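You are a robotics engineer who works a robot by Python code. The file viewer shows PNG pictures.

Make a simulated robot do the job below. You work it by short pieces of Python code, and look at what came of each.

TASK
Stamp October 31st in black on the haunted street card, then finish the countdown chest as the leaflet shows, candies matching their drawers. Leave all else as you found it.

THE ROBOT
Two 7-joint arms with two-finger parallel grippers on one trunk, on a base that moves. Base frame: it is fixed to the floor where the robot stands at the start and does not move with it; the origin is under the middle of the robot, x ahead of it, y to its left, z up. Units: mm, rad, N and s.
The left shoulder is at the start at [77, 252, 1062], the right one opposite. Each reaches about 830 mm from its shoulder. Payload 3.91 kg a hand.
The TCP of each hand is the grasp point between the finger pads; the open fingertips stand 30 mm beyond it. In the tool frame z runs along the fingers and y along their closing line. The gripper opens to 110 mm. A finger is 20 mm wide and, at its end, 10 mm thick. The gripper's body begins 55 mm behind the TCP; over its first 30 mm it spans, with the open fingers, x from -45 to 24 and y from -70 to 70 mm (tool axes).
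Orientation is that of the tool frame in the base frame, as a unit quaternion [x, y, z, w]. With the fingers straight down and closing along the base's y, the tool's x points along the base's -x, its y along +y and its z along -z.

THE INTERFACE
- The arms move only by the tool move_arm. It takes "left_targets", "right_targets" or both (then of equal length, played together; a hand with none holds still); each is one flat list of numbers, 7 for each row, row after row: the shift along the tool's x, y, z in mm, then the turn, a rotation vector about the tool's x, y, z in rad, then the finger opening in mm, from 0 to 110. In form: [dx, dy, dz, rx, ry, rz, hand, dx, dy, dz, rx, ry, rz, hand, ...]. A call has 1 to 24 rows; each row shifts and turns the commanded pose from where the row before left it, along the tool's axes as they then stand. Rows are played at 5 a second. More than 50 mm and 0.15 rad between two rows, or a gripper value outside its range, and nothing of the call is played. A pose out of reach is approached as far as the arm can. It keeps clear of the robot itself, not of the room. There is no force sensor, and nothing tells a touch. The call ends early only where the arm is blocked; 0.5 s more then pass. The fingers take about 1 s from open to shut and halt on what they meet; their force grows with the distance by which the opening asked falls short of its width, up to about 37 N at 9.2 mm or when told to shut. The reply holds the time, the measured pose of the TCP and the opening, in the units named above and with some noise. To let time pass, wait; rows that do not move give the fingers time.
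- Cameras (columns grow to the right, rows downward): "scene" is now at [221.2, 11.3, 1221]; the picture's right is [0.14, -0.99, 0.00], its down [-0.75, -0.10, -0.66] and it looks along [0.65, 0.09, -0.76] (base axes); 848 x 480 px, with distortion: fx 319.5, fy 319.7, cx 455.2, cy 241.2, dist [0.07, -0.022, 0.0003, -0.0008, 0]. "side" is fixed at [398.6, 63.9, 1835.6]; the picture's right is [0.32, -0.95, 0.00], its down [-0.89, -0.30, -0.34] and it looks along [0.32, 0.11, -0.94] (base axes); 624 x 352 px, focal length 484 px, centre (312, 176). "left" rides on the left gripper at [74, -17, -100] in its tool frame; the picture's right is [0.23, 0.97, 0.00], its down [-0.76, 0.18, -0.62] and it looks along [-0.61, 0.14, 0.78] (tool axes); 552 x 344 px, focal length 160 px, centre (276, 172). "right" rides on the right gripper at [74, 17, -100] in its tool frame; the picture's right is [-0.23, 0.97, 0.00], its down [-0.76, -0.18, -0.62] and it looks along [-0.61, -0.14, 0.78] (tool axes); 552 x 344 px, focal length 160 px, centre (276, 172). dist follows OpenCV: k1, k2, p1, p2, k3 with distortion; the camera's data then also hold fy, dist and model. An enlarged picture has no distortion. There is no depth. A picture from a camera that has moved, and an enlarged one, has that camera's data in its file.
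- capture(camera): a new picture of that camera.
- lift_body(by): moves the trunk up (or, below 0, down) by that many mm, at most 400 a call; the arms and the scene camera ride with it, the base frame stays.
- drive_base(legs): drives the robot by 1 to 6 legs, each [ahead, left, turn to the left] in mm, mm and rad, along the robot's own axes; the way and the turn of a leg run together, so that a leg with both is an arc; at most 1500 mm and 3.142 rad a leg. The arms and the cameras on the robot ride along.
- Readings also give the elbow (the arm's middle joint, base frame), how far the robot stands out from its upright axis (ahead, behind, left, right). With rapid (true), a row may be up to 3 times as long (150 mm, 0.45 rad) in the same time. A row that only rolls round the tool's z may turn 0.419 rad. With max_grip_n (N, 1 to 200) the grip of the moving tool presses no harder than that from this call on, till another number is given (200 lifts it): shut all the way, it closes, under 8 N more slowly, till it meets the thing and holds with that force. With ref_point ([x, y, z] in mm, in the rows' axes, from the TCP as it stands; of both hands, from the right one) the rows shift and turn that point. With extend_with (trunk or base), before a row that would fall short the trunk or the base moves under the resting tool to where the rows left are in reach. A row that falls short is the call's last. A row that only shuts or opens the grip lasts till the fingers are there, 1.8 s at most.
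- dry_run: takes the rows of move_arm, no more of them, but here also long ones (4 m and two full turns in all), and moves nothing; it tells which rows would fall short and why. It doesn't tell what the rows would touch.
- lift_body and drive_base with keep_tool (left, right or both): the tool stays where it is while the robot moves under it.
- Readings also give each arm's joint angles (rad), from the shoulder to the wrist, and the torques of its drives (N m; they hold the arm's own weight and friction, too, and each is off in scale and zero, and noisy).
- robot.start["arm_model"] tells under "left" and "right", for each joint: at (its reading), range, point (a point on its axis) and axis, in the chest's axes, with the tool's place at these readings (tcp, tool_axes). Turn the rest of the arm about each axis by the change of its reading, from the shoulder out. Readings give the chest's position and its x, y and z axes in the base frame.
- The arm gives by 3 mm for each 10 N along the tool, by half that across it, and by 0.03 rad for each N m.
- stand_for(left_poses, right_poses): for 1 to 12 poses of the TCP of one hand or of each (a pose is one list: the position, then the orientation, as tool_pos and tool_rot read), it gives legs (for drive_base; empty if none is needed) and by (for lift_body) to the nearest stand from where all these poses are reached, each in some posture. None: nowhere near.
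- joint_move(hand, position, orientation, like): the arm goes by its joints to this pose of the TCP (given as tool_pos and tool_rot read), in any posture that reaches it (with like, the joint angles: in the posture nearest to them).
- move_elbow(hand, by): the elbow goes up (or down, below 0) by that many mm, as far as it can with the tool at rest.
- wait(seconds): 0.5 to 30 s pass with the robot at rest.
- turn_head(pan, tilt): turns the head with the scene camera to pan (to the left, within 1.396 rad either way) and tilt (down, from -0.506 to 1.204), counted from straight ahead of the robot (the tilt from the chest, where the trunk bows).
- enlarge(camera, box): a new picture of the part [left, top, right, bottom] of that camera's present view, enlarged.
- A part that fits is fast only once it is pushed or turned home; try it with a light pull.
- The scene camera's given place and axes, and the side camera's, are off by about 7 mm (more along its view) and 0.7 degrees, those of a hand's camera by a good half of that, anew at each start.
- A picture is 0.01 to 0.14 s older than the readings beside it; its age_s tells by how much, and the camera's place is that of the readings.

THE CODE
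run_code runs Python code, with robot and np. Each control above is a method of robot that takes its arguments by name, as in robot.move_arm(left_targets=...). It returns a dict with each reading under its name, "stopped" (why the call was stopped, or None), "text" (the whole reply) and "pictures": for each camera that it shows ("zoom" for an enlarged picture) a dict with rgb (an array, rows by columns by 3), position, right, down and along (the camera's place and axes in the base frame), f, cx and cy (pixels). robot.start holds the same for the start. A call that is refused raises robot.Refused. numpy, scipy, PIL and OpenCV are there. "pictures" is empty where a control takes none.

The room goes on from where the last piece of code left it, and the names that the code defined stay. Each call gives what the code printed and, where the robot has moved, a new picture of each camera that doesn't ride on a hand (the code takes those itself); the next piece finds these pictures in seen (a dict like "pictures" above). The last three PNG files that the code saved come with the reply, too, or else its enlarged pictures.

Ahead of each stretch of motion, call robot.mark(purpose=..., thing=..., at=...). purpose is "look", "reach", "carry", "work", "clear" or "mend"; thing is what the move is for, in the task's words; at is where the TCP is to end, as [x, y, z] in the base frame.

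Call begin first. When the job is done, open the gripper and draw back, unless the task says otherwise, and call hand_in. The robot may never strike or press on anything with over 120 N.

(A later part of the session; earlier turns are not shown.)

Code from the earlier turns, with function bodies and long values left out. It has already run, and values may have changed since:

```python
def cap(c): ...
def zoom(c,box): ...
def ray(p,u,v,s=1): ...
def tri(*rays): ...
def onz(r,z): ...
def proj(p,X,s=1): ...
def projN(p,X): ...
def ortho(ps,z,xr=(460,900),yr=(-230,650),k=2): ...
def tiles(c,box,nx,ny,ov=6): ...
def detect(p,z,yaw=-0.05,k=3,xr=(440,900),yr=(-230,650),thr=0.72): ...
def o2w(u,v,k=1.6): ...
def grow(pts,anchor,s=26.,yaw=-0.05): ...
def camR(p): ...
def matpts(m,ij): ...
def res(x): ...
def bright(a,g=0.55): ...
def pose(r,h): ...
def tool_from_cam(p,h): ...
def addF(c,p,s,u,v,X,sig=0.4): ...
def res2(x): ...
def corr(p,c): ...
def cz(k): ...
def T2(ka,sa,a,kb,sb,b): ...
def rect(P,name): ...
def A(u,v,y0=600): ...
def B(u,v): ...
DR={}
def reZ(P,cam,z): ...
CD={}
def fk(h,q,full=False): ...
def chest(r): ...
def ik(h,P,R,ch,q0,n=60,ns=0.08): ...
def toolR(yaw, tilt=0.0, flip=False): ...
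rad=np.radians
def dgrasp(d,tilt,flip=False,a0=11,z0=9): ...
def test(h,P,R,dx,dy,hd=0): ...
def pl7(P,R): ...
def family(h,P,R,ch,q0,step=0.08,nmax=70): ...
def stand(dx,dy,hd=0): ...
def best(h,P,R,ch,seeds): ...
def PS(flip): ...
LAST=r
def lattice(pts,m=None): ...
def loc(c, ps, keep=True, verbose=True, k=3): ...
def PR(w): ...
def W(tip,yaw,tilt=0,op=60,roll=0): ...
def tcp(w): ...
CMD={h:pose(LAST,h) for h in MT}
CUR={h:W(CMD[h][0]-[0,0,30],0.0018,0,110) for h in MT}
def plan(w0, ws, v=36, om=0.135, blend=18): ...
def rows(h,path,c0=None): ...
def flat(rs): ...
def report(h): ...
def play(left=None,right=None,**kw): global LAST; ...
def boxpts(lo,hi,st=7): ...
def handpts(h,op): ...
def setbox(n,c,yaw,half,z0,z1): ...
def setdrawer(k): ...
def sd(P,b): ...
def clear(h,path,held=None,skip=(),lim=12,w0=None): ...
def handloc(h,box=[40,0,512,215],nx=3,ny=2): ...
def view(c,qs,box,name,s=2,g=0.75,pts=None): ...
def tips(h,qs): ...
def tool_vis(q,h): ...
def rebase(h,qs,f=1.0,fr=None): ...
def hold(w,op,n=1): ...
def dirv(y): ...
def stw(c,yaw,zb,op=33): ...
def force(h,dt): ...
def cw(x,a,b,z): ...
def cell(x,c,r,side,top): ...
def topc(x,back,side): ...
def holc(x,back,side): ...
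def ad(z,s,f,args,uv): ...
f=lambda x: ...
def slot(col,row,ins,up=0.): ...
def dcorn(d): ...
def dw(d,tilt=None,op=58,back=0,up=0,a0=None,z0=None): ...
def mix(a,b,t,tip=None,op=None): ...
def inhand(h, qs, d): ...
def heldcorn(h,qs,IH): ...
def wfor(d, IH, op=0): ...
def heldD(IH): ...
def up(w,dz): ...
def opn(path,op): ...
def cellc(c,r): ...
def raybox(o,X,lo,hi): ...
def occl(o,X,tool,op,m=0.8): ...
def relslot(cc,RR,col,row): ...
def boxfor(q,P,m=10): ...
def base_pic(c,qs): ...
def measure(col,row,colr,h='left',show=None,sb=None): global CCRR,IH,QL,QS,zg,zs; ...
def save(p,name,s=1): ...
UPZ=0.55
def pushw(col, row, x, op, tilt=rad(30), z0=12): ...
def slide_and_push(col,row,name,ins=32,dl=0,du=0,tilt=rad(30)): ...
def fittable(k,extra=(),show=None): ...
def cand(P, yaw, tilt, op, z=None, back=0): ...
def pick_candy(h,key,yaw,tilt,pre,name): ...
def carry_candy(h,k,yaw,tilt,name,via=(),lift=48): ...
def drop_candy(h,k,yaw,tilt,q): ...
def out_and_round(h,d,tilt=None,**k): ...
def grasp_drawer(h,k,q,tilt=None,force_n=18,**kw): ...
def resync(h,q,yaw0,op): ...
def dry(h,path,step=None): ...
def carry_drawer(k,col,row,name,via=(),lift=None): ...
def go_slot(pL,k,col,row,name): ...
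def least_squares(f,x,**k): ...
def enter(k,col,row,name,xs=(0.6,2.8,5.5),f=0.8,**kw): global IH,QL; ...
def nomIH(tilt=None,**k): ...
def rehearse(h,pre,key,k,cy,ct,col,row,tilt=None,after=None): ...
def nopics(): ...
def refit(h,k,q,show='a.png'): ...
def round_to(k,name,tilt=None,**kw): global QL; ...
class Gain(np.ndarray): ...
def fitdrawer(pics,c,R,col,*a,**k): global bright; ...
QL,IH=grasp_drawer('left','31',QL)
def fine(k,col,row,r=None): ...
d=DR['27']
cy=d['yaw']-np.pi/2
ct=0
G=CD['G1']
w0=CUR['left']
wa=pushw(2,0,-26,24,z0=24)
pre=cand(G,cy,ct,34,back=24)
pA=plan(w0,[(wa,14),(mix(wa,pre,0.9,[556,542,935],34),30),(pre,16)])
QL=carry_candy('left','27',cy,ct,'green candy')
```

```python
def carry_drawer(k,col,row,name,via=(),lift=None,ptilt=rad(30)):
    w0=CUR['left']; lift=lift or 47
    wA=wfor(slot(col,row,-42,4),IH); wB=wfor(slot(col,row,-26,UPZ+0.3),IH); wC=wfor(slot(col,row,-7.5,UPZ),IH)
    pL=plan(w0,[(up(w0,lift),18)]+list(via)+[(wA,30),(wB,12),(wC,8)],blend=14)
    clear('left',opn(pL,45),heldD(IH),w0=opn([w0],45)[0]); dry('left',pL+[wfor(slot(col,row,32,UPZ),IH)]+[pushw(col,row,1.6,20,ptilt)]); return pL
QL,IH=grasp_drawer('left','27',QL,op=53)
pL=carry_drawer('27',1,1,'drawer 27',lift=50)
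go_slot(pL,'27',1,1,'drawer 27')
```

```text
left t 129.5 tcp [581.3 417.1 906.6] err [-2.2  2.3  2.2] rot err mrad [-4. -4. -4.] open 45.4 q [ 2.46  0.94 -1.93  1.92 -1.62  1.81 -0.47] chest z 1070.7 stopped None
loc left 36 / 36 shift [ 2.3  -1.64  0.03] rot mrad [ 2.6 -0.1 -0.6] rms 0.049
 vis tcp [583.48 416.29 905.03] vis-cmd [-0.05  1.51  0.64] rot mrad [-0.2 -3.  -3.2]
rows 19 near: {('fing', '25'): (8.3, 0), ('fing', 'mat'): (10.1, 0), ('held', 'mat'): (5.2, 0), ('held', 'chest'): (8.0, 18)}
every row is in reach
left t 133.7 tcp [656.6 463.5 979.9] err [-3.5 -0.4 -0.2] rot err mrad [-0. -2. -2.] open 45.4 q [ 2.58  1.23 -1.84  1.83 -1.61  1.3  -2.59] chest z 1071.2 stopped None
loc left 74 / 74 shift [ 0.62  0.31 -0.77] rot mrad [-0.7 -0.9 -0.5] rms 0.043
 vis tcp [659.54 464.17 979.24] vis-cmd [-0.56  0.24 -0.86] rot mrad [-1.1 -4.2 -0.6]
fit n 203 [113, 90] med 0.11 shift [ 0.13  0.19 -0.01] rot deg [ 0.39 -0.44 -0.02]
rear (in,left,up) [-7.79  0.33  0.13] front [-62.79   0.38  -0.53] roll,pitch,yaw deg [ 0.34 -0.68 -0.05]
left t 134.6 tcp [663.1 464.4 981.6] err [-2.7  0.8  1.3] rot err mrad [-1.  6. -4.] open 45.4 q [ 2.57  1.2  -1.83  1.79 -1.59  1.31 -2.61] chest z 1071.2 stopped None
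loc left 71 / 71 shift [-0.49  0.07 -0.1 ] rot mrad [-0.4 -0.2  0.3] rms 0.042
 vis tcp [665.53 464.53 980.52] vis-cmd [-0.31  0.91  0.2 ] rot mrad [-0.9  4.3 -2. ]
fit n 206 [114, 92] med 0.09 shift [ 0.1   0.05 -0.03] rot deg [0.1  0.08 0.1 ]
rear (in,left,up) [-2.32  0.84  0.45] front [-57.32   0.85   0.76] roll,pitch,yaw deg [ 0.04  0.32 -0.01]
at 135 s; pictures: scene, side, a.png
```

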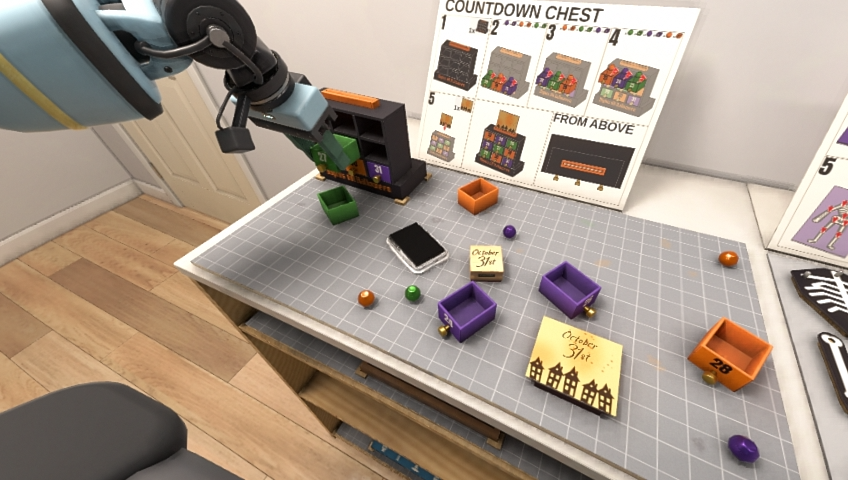

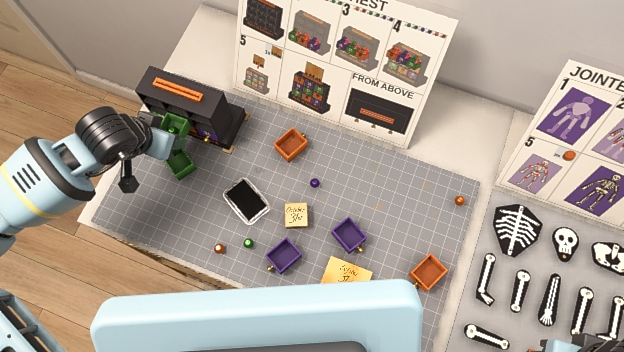

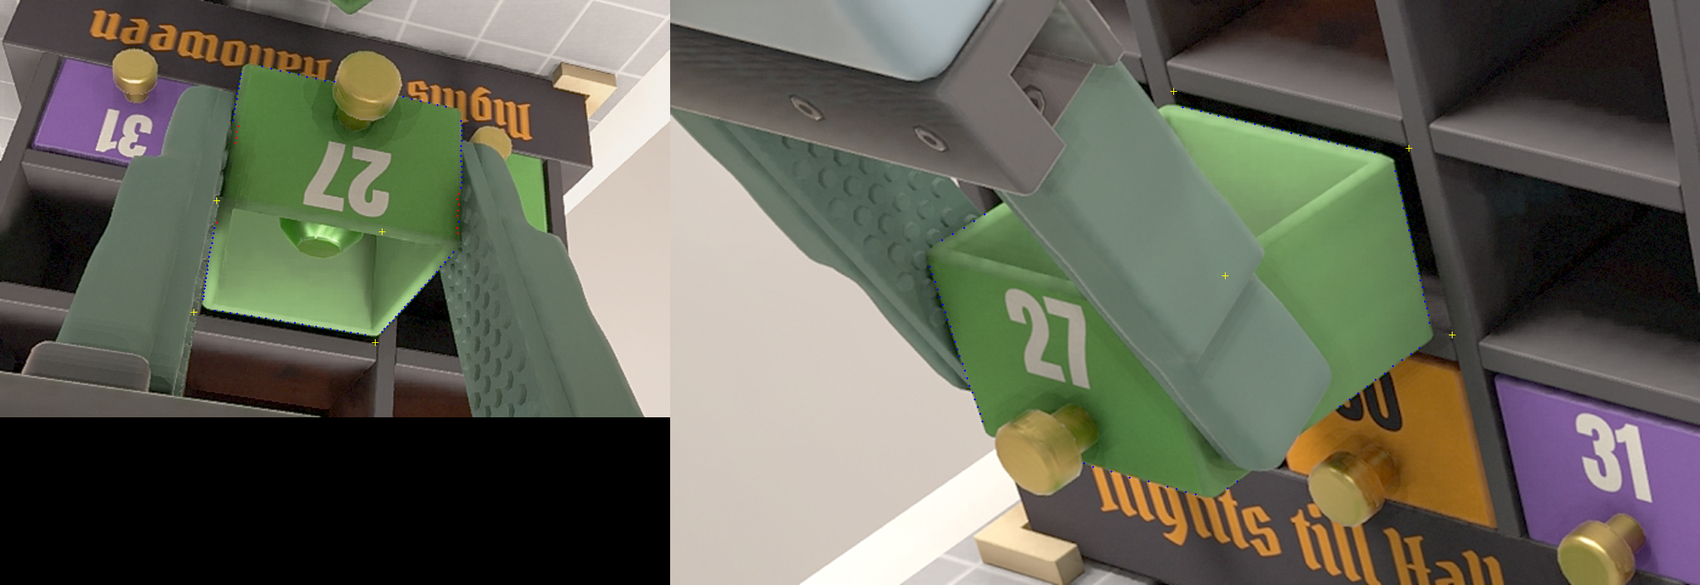

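```python
def maxins():
    # deepest the held drawer can go with 3 mm between the fingers and the chest's face
    P=np.array([[x,0,z] for x in (-10,10) for z in np.linspace(-20,30,11)]); q=(P-IH[0])@IH[1]; q=q[q[:,2]<42]
    return min(33,27.8-q[:,0].max()-3)
print(maxins())
if fine('27',1,1): print(enter('27',1,1,'drawer 27',f=0.6,ins=maxins()))
```

```text
30.909853733883665
rear (in,left,up) [-2.32  0.84  0.45] front [-57.32   0.85   0.76] roll,pitch,yaw deg [ 0.04  0.32 -0.01]
left t 135.0 tcp [664.4 464.6 981.6] err [-2.2  1.   1.3] rot err mrad [2. 8. 0.] open 45.4 q [ 2.57  1.2  -1.83  1.79 -1.59  1.31 -2.61] chest z 1071.2 stopped None
loc left 71 / 71 shift [-0.39 -0.27  0.16] rot mrad [ 0.3 -1.1  1.7] rms 0.042
 vis tcp [666.74 463.93 980.42] vis-cmd [0.15 0.3  0.11] rot mrad [ 1.5  5.2 -0. ]
fit n 205 [114, 91] med 0.1 shift [-0.1   0.03 -0.01] rot deg [ 0.1  -0.01  0.08]
rear (in,left,up) [-1.16  0.42  0.37] front [-56.16   0.34   0.64] roll,pitch,yaw deg [0.17 0.29 0.08]
left t 136.0 tcp [672.3 462.9 980.1] err [-0.9 -0.4 -0.2] rot err mrad [-1. -5.  3.] open 45.4 q [ 2.56  1.19 -1.83  1.77 -1.59  1.29 -2.62] chest z 1071.2 stopped None
loc left 67 / 67 shift [-0.47 -0.16 -0.36] rot mrad [-1.2 -0.1  0.5] rms 0.042
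 vis tcp [674.15 463.04 980.09] vis-cmd [ 0.96 -0.27 -0.24] rot mrad [-1.2 -6.3  1.8]
fit n 133 [83, 50] med 0.1 shift [-0.11  0.14 -0.11] rot deg [0.25 0.2  0.31]
rear (in,left,up) [6.59 0.15 0.45] front [-48.4   -0.25   0.3 ] roll,pitch,yaw deg [ 0.2  -0.16  0.42]
left t 137.2 tcp [697.4 461.2 980. ] err [-1.  -0.5 -0.2] rot err mrad [-0. -1.  1.] open 45.4 q [ 2.53  1.11 -1.82  1.67 -1.58  1.28 -2.65] chest z 1071.2 stopped None
left t 137.8 tcp [696.2 461.4 979.8] err [-2.2 -0.3 -0.4] rot err mrad [-0. -1.  1.] open 55.1 q [ 2.53  1.11 -1.82  1.67 -1.58  1.28 -2.65] chest z 1071.6 stopped None
left t 141.8 tcp [697.7 461.6 982.8] err [-2.9  0.2  1.6] rot err mrad [4. 3. 3.] open 20.2 q [ 2.5   1.16 -1.81  1.73 -1.67  1.2  -2.6 ] chest z 1074.2 stopped None
loc left 37 / 37 shift [-0.01 -0.26 -1.  ] rot mrad [-1.   0.9 -0. ] rms 0.037
 vis tcp [699.35 461.39 980.88] vis-cmd [-1.29 -0.04 -0.32] rot mrad [1.4 0.7 0.7]
True
at 142 s; pictures: scene, side, a.png, b.png
```

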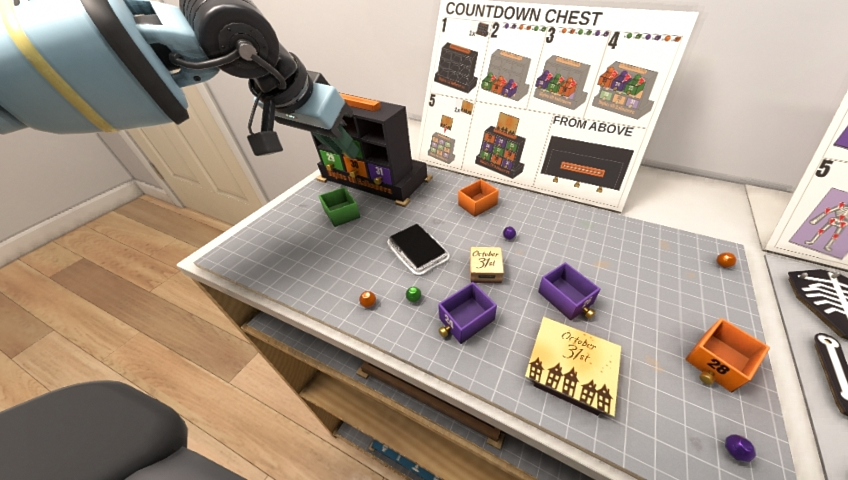

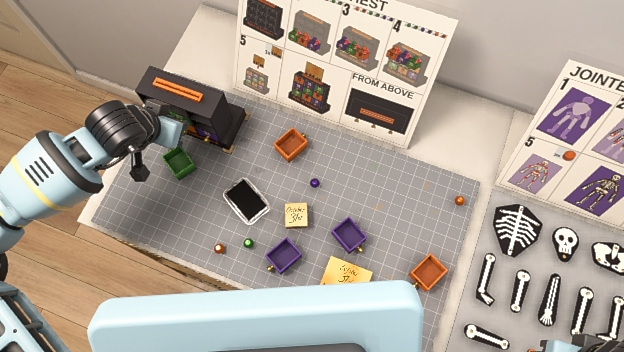

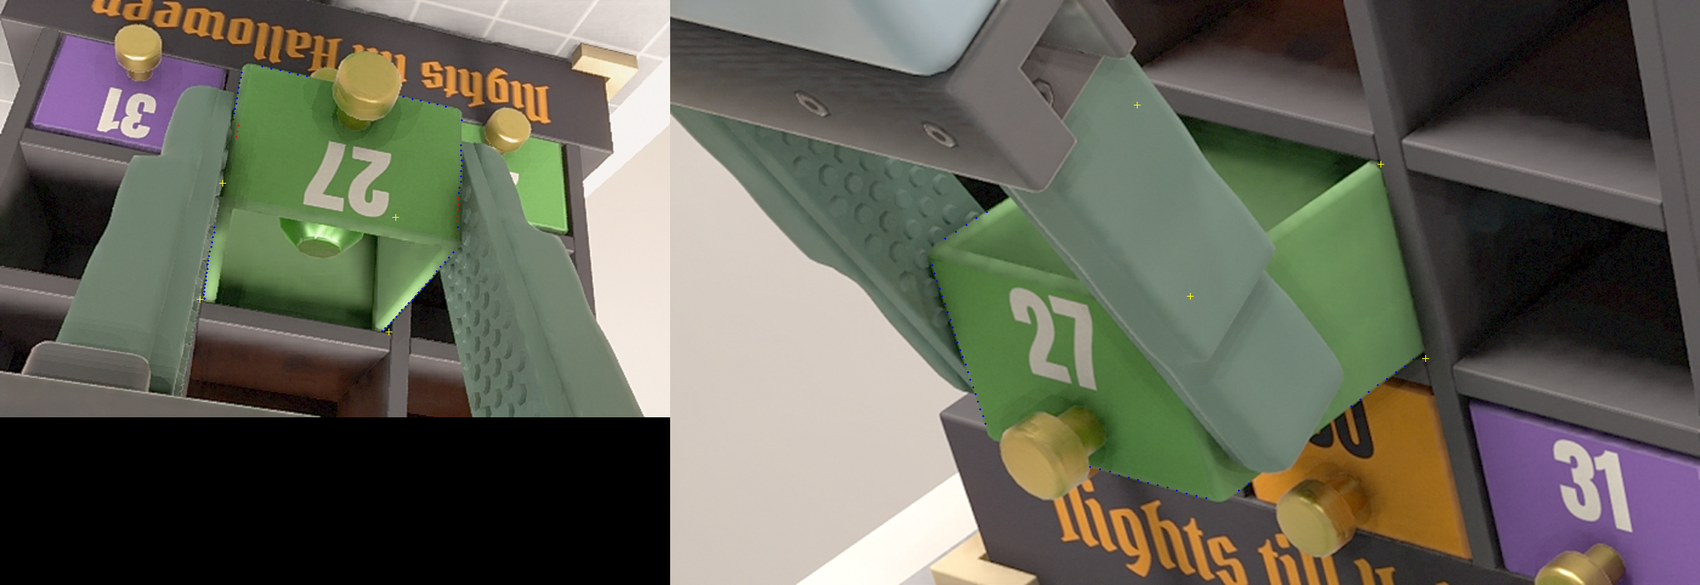

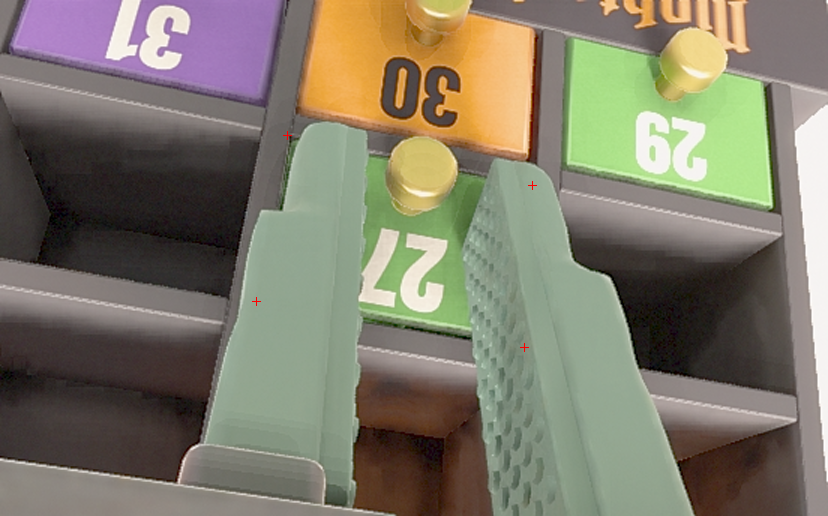

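```python
wa=pushw(1,1,-34,30,z0=26)
robot.mark(purpose='clear',thing='drawer 27',at=list(tcp(wa)[0])); play(left=plan(CUR['left'],[(wa,14)]))
pr_,Rr_=pose(LAST,'right'); print(pr_,CMD['right'][0])
CMD['right']=(0.5*(pr_+CMD['right'][0])+[1.8,-0.3,-0.5],CMD['right'][1])
d=DR['26']; cy=d['yaw']-np.pi/2; ct=0; G=CD['P3']; w0=CUR['right']
pre=cand(G,cy,ct,34,back=25)
pA=plan(w0,[(mix(w0,pre,0.92,[497,-112,945],34),32),(pre,16)],blend=25)
rehearse('right',pA,'P3','26',cy,ct,None,None)
pick_candy('right','P3',cy,ct,pA,'purple candy')
QR=carry_candy('right','26',cy,ct,'purple candy')
QS=loc('scene',tiles('scene',[380,180,760,420],2,2))
p,R=tool_vis(QR[0],'right'); z=view('scene',QS,[520,230,640,320],'b.png',1.5,0.6,pts=tips('right',QR)+dcorn(d))
```

```text
left t 142.9 tcp [664.4 463.3 996.1] err [-0.7 -0.3  0.9] rot err mrad [4. 1. 1.] open 30.3 q [ 2.54  1.24 -1.78  1.85 -1.67  1.27 -2.57] chest z 1074.2 stopped None
[ 478.9 -291.6 1061. ] [ 480. -290. 1060.]
rows 10 near: {('fing', 'mat'): (4.6, 9)}
every row is in reach
right t 145.3 tcp [496.5 -98.1 928.2] err [-1.5  1.9 -0.1] rot err mrad [-2.  1. -1.] open 34.2 q [ 2.28  0.77 -1.54  2.23 -1.41  1.61 -1.1 ] chest z 1073.8 stopped None
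loc right 50 / 50 shift [-0.19 -1.15  0.41] rot mrad [-1.8 -0.7 -0.9] rms 0.047
 vis tcp [496.44 -98.44 928.37] vis-cmd [-1.52  1.59  0.07] rot mrad [-2.3  3.  -0.1]
right t 147.6 tcp [ 497.6 -102.7  905.8] err [-0.4 -2.7  2.5] rot err mrad [-4. -1. -1.] open 20.2 q [ 2.23  0.78 -1.57  2.24 -1.47  1.58 -1.11] chest z 1073.8 stopped None
rows 10 near: {('fing', 'mat'): (10.8, 0), ('held', 'mat'): (6.8, 0), ('held', '26'): (4.0, 9), ('fing', '26'): (8.0, 9)}
right t 150.1 tcp [615.9  65.  939.4] err [ 0.4 -1.   0.7] rot err mrad [-2.  1.  1.] open 20.2 q [ 2.28  0.18 -1.56  1.49 -1.43  1.62 -1.26] chest z 1073.6 stopped None
loc right 70 / 72 shift [ 1.37  0.13 -0.2 ] rot mrad [-0.3 -0.9 -2.4] rms 0.033
 vis tcp [617.54  64.59 939.05] vis-cmd [ 1.99 -1.45  0.35] rot mrad [-1.   1.9  0.2]
loc scene 150 / 151 shift [ 0.42 -0.72 -0.42] rot mrad [-0.  -0.3  0.1] rms 0.042
at 150 s; pictures: scene, side, a.png, b.png
```

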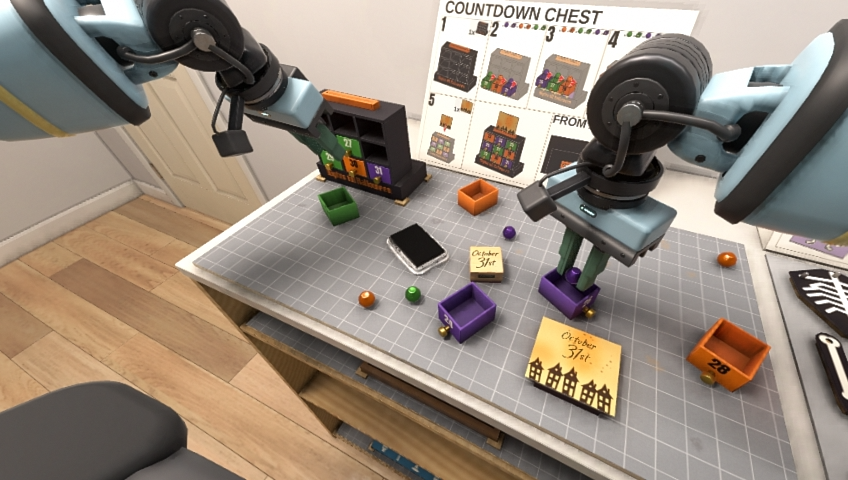

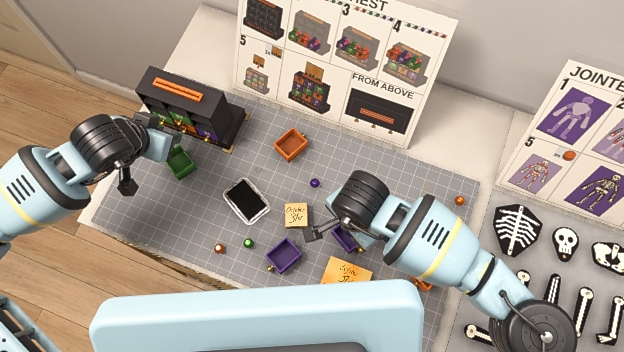

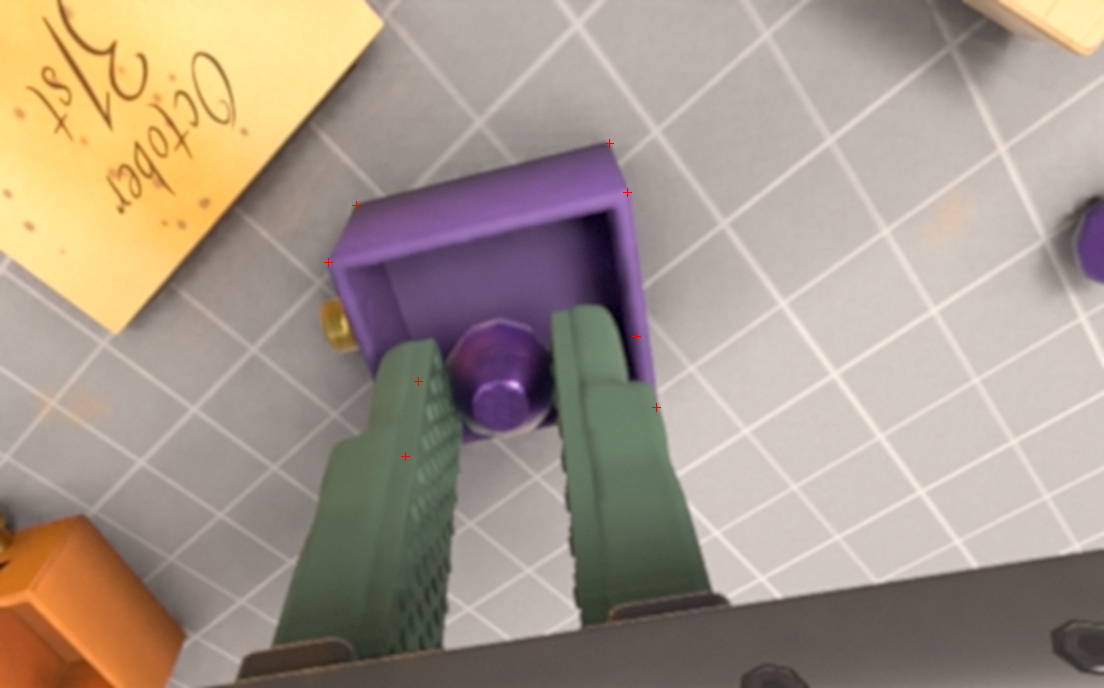

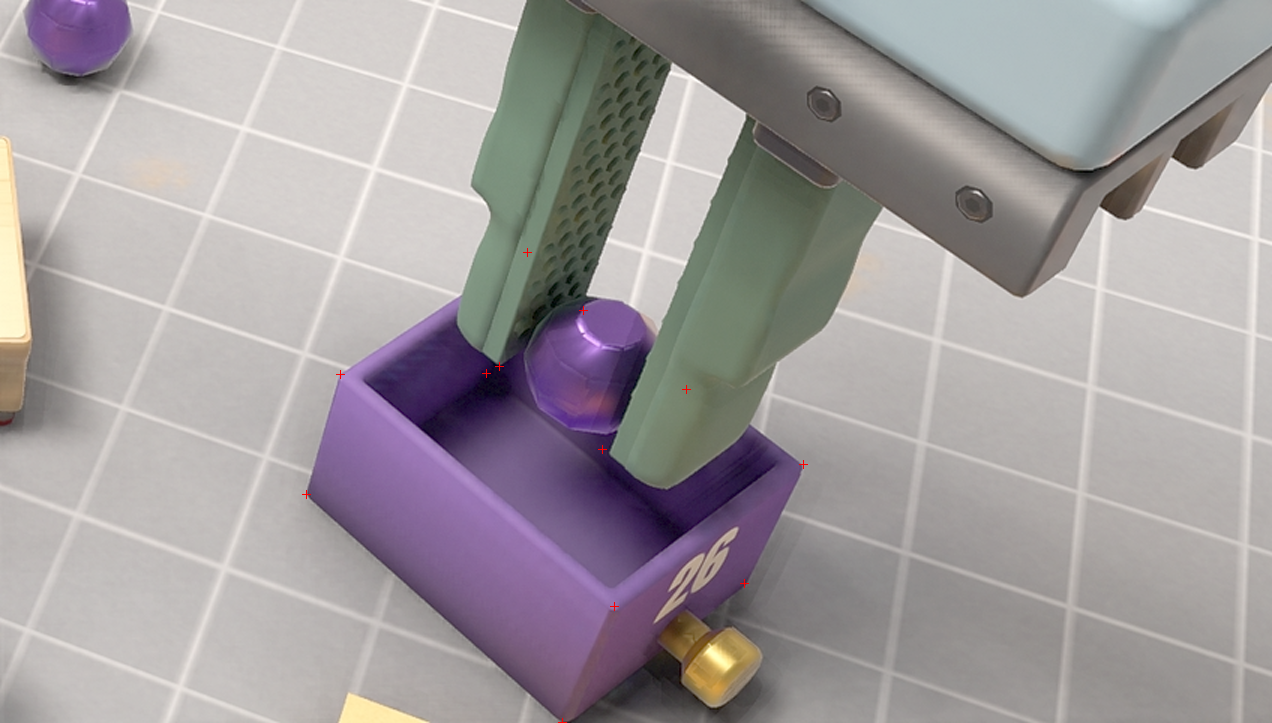

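```python
drop_candy('right','26',cy,ct,QR)
d=DR['28']; cy=d['yaw']-np.pi/2; G=CD['O2']; w0=CUR['right']; pre=cand(G,cy,0,34,back=25); w1=w0.copy(); w1[2]=912
pA=plan(w0,[(w1,14),(mix(w1,pre,0.15,[635,40,930],30),28),(mix(w1,pre,0.9,[748,-118,930],34),30),(pre,16)],blend=12)
rehearse('right',pA,'O2','28',cy,0,None,None)
pick_candy('right','O2',cy,0,pA,'orange candy')
QR=carry_candy('right','28',cy,0,'orange candy')
```

```text
right t 151.3 tcp [613.4  65.9 911.6] err [-2.1 -0.1  0.4] rot err mrad [0. 0. 1.] open 23.1 q [ 2.24  0.19 -1.59  1.51 -1.47  1.58 -1.25] chest z 1073.6 stopped None
rows 15 near: {('fing', '26'): (-14.9, 0), ('fing', '26k'): (6.6, 0), ('fing', 'mat'): (4.6, 14)}
every row is in reach
right t 155.0 tcp [ 756.  -131.4  928.9] err [-1.8 -0.   0.6] rot err mrad [ 5. -1.  5.] open 39.6 q [ 2.28  0.41 -1.65  1.06 -1.45  1.61 -0.42] chest z 1070.6 stopped None
loc right 54 / 54 shift [ 2.34 -0.47  0.49] rot mrad [-2.   1.  -0.2] rms 0.051
 vis tcp [ 757.63 -131.8   929.44] vis-cmd [-0.17 -0.4   1.14] rot mrad [ 5.5 -2.4  4.7]
right t 157.1 tcp [ 756.  -131.8  902.1] err [-1.8 -0.4 -1.2] rot err mrad [-4. -5. -5.] open 20.3 q [ 2.24  0.41 -1.66  1.07 -1.47  1.57 -0.4 ] chest z 1070.6 stopped None
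rows 9 near: {('fing', 'mat'): (10.7, 0), ('held', 'mat'): (6.7, 0), ('held', '28'): (4.0, 8), ('fing', '28'): (8.0, 8)}
right t 159.3 tcp [ 591.1 -100.4  937.4] err [-1.2  1.8 -1.3] rot err mrad [-1. -5. -5.] open 19.9 q [ 2.34  0.67 -1.64  1.88 -1.4   1.58  0.14] chest z 1074.3 stopped None
loc right 48 / 48 shift [ 1.32 -0.54  0.51] rot mrad [-0.8  0.4 -1. ] rms 0.051
 vis tcp [ 592.35 -100.72  936.79] vis-cmd [ 0.05  1.48 -1.91] rot mrad [-3.  -5.6 -5.6]
at 159 s; pictures: scene, side, a.png
```

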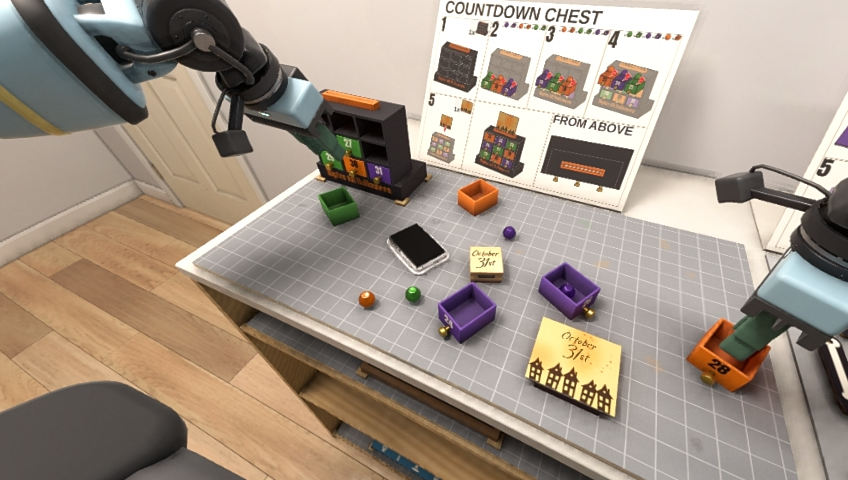

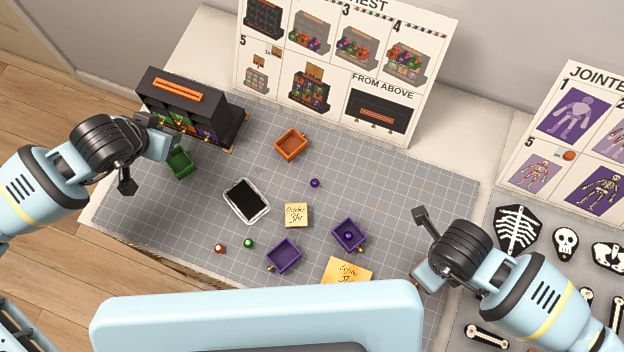

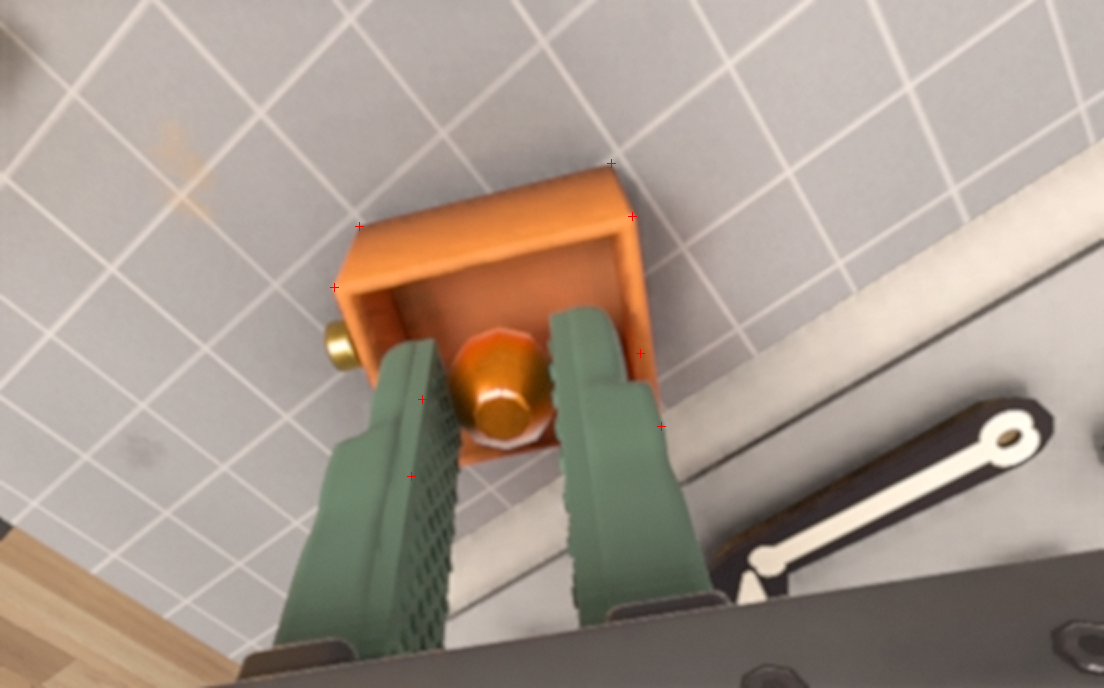

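```python
drop_candy('right','28',cy,0,QR)
w0=CUR['right']; w1=w0.copy(); w1[2]=918; wp=mix(w0,w0,0,[520,-320,990],40); wp[3]=rad(-90)
pR=plan(w0,[(w1,14),(wp,30)],blend=14); dry('right',pR)
robot.mark(purpose='clear',thing='orange candy',at=list(tcp(wp)[0])); play(right=pR)
QS=loc('scene',tiles('scene',[380,180,760,420],2,2)); fittable('26'); fittable('28')
d=DR['26']; w0=CUR['left']; pre=dw(d,op=54,back=26)
pA=plan(w0,[(mix(w0,pre,0.92,[600,55,945],54),32),(pre,14)],blend=25)
clear('left',pA+[dw(d,op=53)]); g=dw(d)
dry('left',pA+[g,up(g,47),wfor(slot(0,1,-42,4),nomIH()),wfor(slot(0,1,32,0.5),nomIH()),pushw(0,1,1.6,20)],step=1)
nopics()
```

```text
right t 160.6 tcp [ 590.1 -102.7  911.5] err [-2.2 -0.5  0.3] rot err mrad [ 3. -1.  4.] open 24.0 q [ 2.3   0.69 -1.66  1.89 -1.44  1.54  0.13] chest z 1074.3 stopped None
every row is in reach
right t 163.6 tcp [ 520.  -320.4 1020.1] err [ 0.  -0.4  0.1] rot err mrad [ 6.  3. -0.] open 39.9 q [ 2.48  1.29 -1.5   2.01 -1.29  1.89 -0.79] chest z 1074.9 stopped None
loc scene 201 / 201 shift [ 0.36 -0.59 -0.38] rot mrad [-0.1 -0.4  0.1] rms 0.038
fit n 251 [125, 126] med 0.1 shift [-0.12  0.11 -0.  ] rot deg [0.03 0.07 0.12]
26 [615.39  65.99] 57.550573586279974
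fit n 253 [125, 128] med 0.11 shift [-0.04 -0.07 -0.  ] rot deg [ 0.08  0.03 -0.  ]
28 [ 592.23 -102.24] -28.880311174129364
rows 18 near: {('fing', '26'): (3.9, 17), ('fing', 'card'): (4.8, 17), ('fing', 'mat'): (4.3, 17)}
every row is in reach
at 164 s; pictures: scene, side, x.png
```

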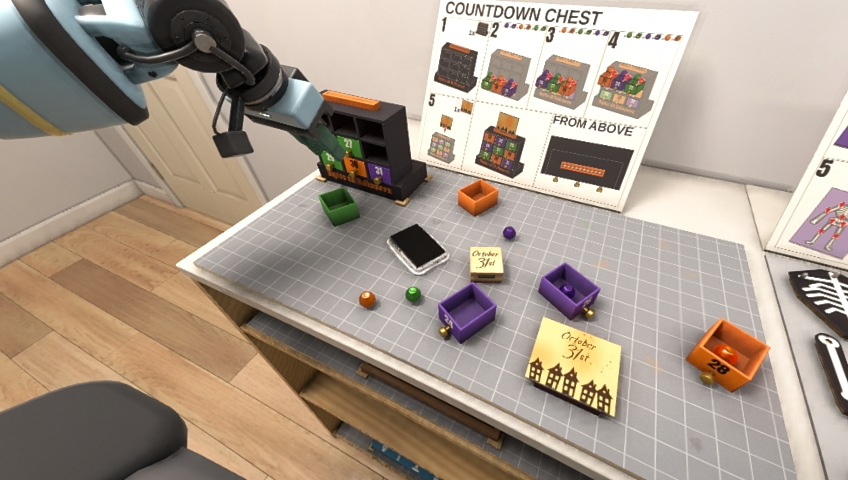

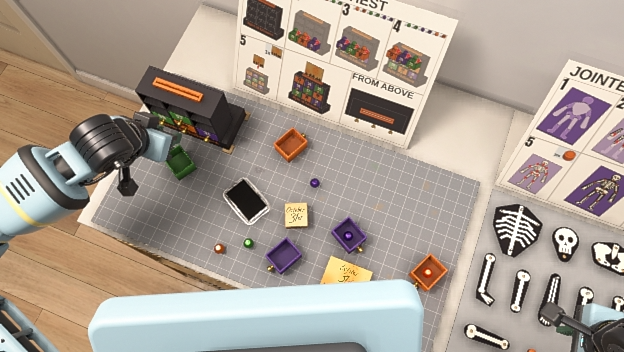

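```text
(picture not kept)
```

```python
pre=dw(d,op=54,back=32)
pA=plan(w0,[(mix(w0,pre,0.92,[598,50,945],54),32),(pre,14)],blend=25)
robot.mark(purpose='reach',thing='drawer 26',at=list(tcp(g)[0]))
play(left=pA); QL=handloc('left'); refit('left','26',QL,'b.png')
QL,IH=grasp_drawer('left','26',QL,op=54)
wv=mix(CUR['left'],wfor(slot(0,1,-42,4),IH),0.8,[625,430,955],0)
pL=carry_drawer('26',0,1,'drawer 26',via=[(wv,34)])
go_slot(pL,'26',0,1,'drawer 26')
```

```text
left t 167.3 tcp [590.8  29.5 934.6] err [-1.7 -0.5  1.2] rot err mrad [ 1. -0.  3.] open 53.4 q [ 2.46 -0.07 -1.79  1.49 -1.49  1.72 -0.64] chest z 1070.7 stopped None
loc left 98 / 98 shift [ 0.7  -0.59 -2.16] rot mrad [0.3 0.4 1.1] rms 0.05
 vis tcp [591.38  27.97 933.94] vis-cmd [-1.1  -1.98  0.55] rot mrad [ 2.1 -1.   0.9]
fit n 114 [114] med 0.09 shift [0.32 0.04 0.05] rot deg [ 0.01 -0.02  0.3 ]
26 [615.52  66.28] 57.84669332252948
left t 169.2 tcp [598.   43.1 904.4] err [-2.   1.5  0. ] rot err mrad [-3.  1.  2.] open 45.6 q [ 2.41 -0.04 -1.83  1.51 -1.53  1.68 -0.64] chest z 1070.6 stopped None
loc left 76 / 78 shift [ 0.65 -2.26 -0.41] rot mrad [-0.5 -0.5  0. ] rms 0.06
 vis tcp [600.27  41.96 903.43] vis-cmd [ 0.28  0.39 -0.96] rot mrad [ 1.4 -1.4  2.3]
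rows 21 near: {('fing', 'card'): (9.5, 0), ('fing', 'mat'): (10.0, 0), ('held', 'mat'): (6.6, 0), ('held', 'chest'): (8.0, 20)}
every row is in reach
left t 173.8 tcp [660.  516.1 978. ] err [-2.3 -0.1 -0.5] rot err mrad [-2. -1. -2.] open 45.6 q [ 2.56  1.28 -1.83  1.73 -1.59  1.29 -2.76] chest z 1074.3 stopped None
loc left 38 / 38 shift [-0.06 -0.03 -1.09] rot mrad [ 1.1 -1.   1.1] rms 0.035
 vis tcp [662.04 516.21 978.27] vis-cmd [-0.27  0.03 -0.24] rot mrad [-2.9 -1.2 -1.3]
fit n 190 [102, 88] med 0.1 shift [ 0.01 -0.03  0.04] rot deg [ 0.09 -0.3  -0.12]
rear (in,left,up) [-7.71 -0.24  0.58] front [-62.71  -0.05   0.21] roll,pitch,yaw deg [-0.07 -0.38 -0.2 ]
left t 174.8 tcp [667.7 517.1 980.2] err [-0.4  1.3  1.6] rot err mrad [ 4.  9. -4.] open 45.6 q [ 2.55  1.26 -1.83  1.69 -1.58  1.3  -2.77] chest z 1074.3 stopped None
loc left 38 / 38 shift [ 0.34 -0.14 -0.7 ] rot mrad [-1.   0.9 -0.1] rms 0.043
 vis tcp [669.24 516.45 978.71] vis-cmd [1.17 0.6  0.09] rot mrad [ 3.1  5.3 -4. ]
fit n 187 [94, 93] med 0.1 shift [-0.03  0.04 -0.03] rot deg [ 0.07 -0.    0.04]
rear (in,left,up) [-0.99  0.6   0.31] front [-55.98   0.79   0.61] roll,pitch,yaw deg [ 0.23  0.31 -0.19]
at 175 s; pictures: scene, side, b.png, a.png
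```

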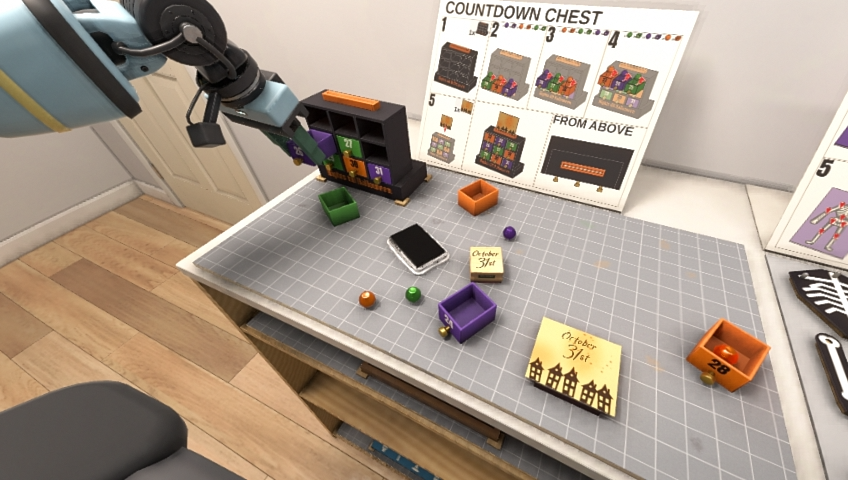

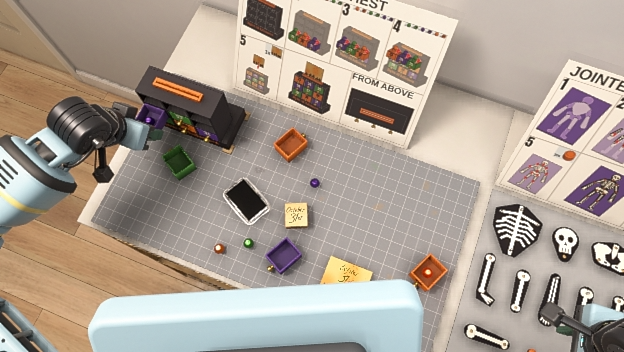

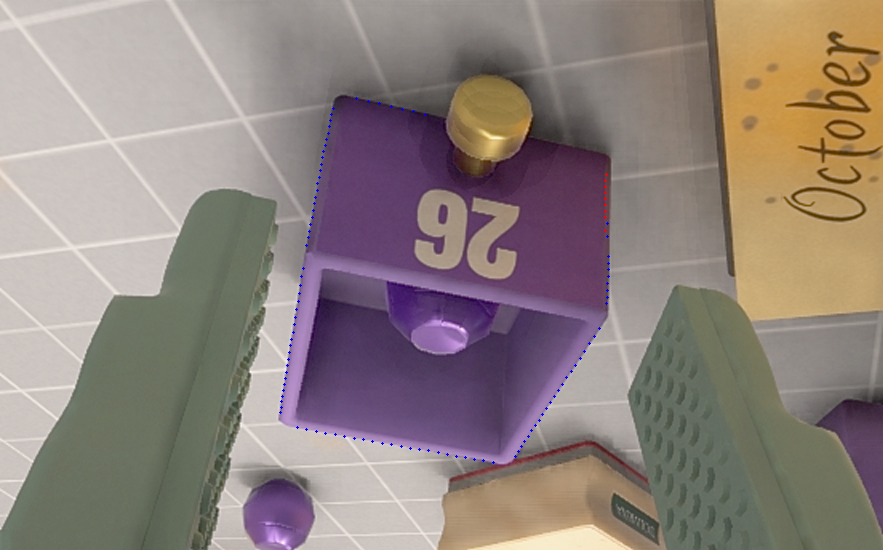

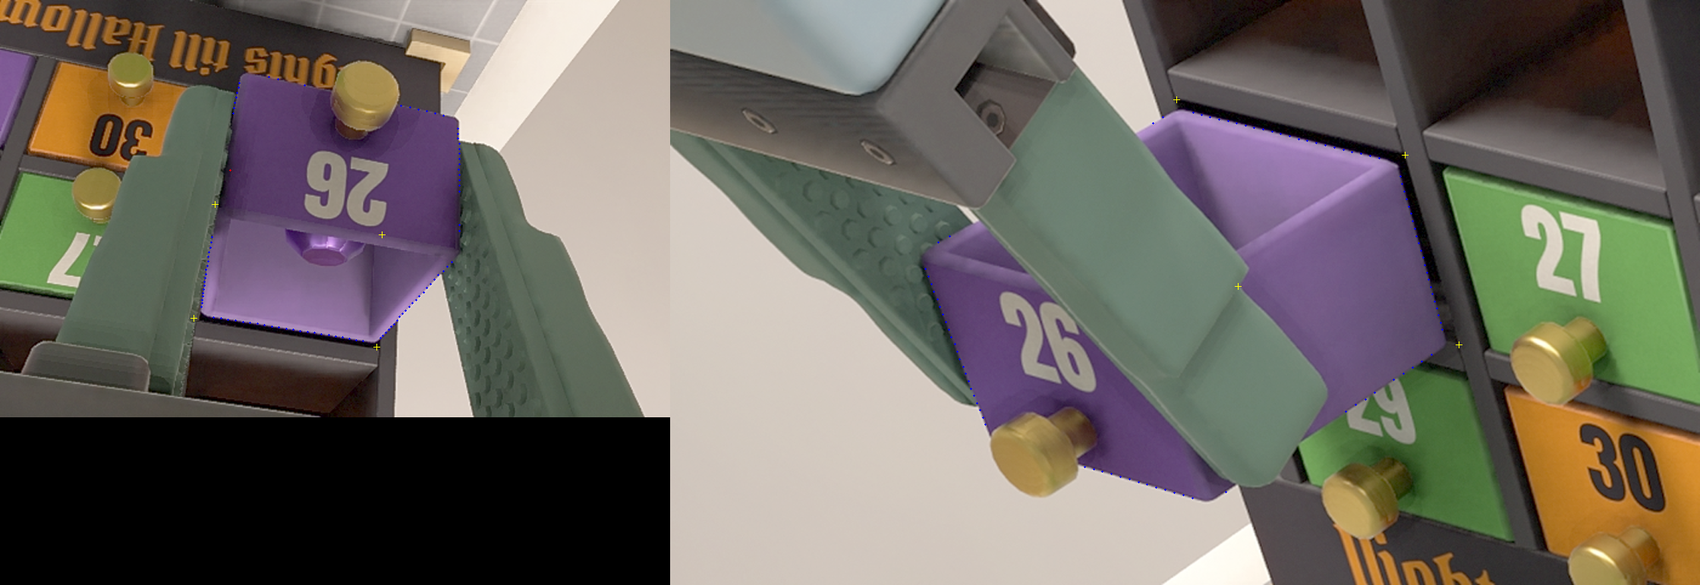

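```python
print(enter('26',0,1,'drawer 26',xs=(0.0,2.2,5.5),f=0.8,ins=maxins()))
```

```text
left t 175.8 tcp [674.1 516.1 979.6] err [-1.4  0.7  1. ] rot err mrad [ 6.  7. -1.] open 45.6 q [ 2.54  1.24 -1.83  1.67 -1.58  1.29 -2.77] chest z 1074.3 stopped None
loc left 37 / 37 shift [-0.43 -0.12  0.27] rot mrad [ 0.8 -0.4 -0.2] rms 0.035
 vis tcp [675.68 516.31 978.41] vis-cmd [ 0.2   0.9  -0.23] rot mrad [ 4.   4.8 -2.8]
fit n 123 [76, 47] med 0.1 shift [ 0.36  0.14 -0.15] rot deg [ 0.18  0.07 -0.08]
rear (in,left,up) [ 5.83  0.98 -0.15] front [-49.17   1.21   0.19] roll,pitch,yaw deg [ 0.39  0.35 -0.24]
left t 176.9 tcp [699.  515.2 979.6] err [-2.6  1.4  1.1] rot err mrad [ 0. -5.  6.] open 45.6 q [ 2.51  1.17 -1.81  1.57 -1.57  1.26 -2.79] chest z 1074.3 stopped None
left t 177.5 tcp [698.9 515.2 979.7] err [-2.7  1.4  1.2] rot err mrad [-1. -5.  4.] open 54.6 q [ 2.51  1.17 -1.81  1.57 -1.57  1.26 -2.79] chest z 1074.3 stopped None
left t 181.3 tcp [700.2 514.  981.1] err [-3.7  0.4 -0.1] rot err mrad [-3. -1.  3.] open 20.3 q [ 2.53  1.21 -1.84  1.63 -1.61  1.18 -2.77] chest z 1073.9 stopped None
loc left 18 / 18 shift [ 0.77 -0.25 -1.31] rot mrad [0.3 0.5 1.6] rms 0.032
 vis tcp [702.34 513.79 981.69] vis-cmd [-1.53  0.18  0.48] rot mrad [-2.8 -4.   2.6]
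True
at 181 s; pictures: scene, side, a.png, b.png
```

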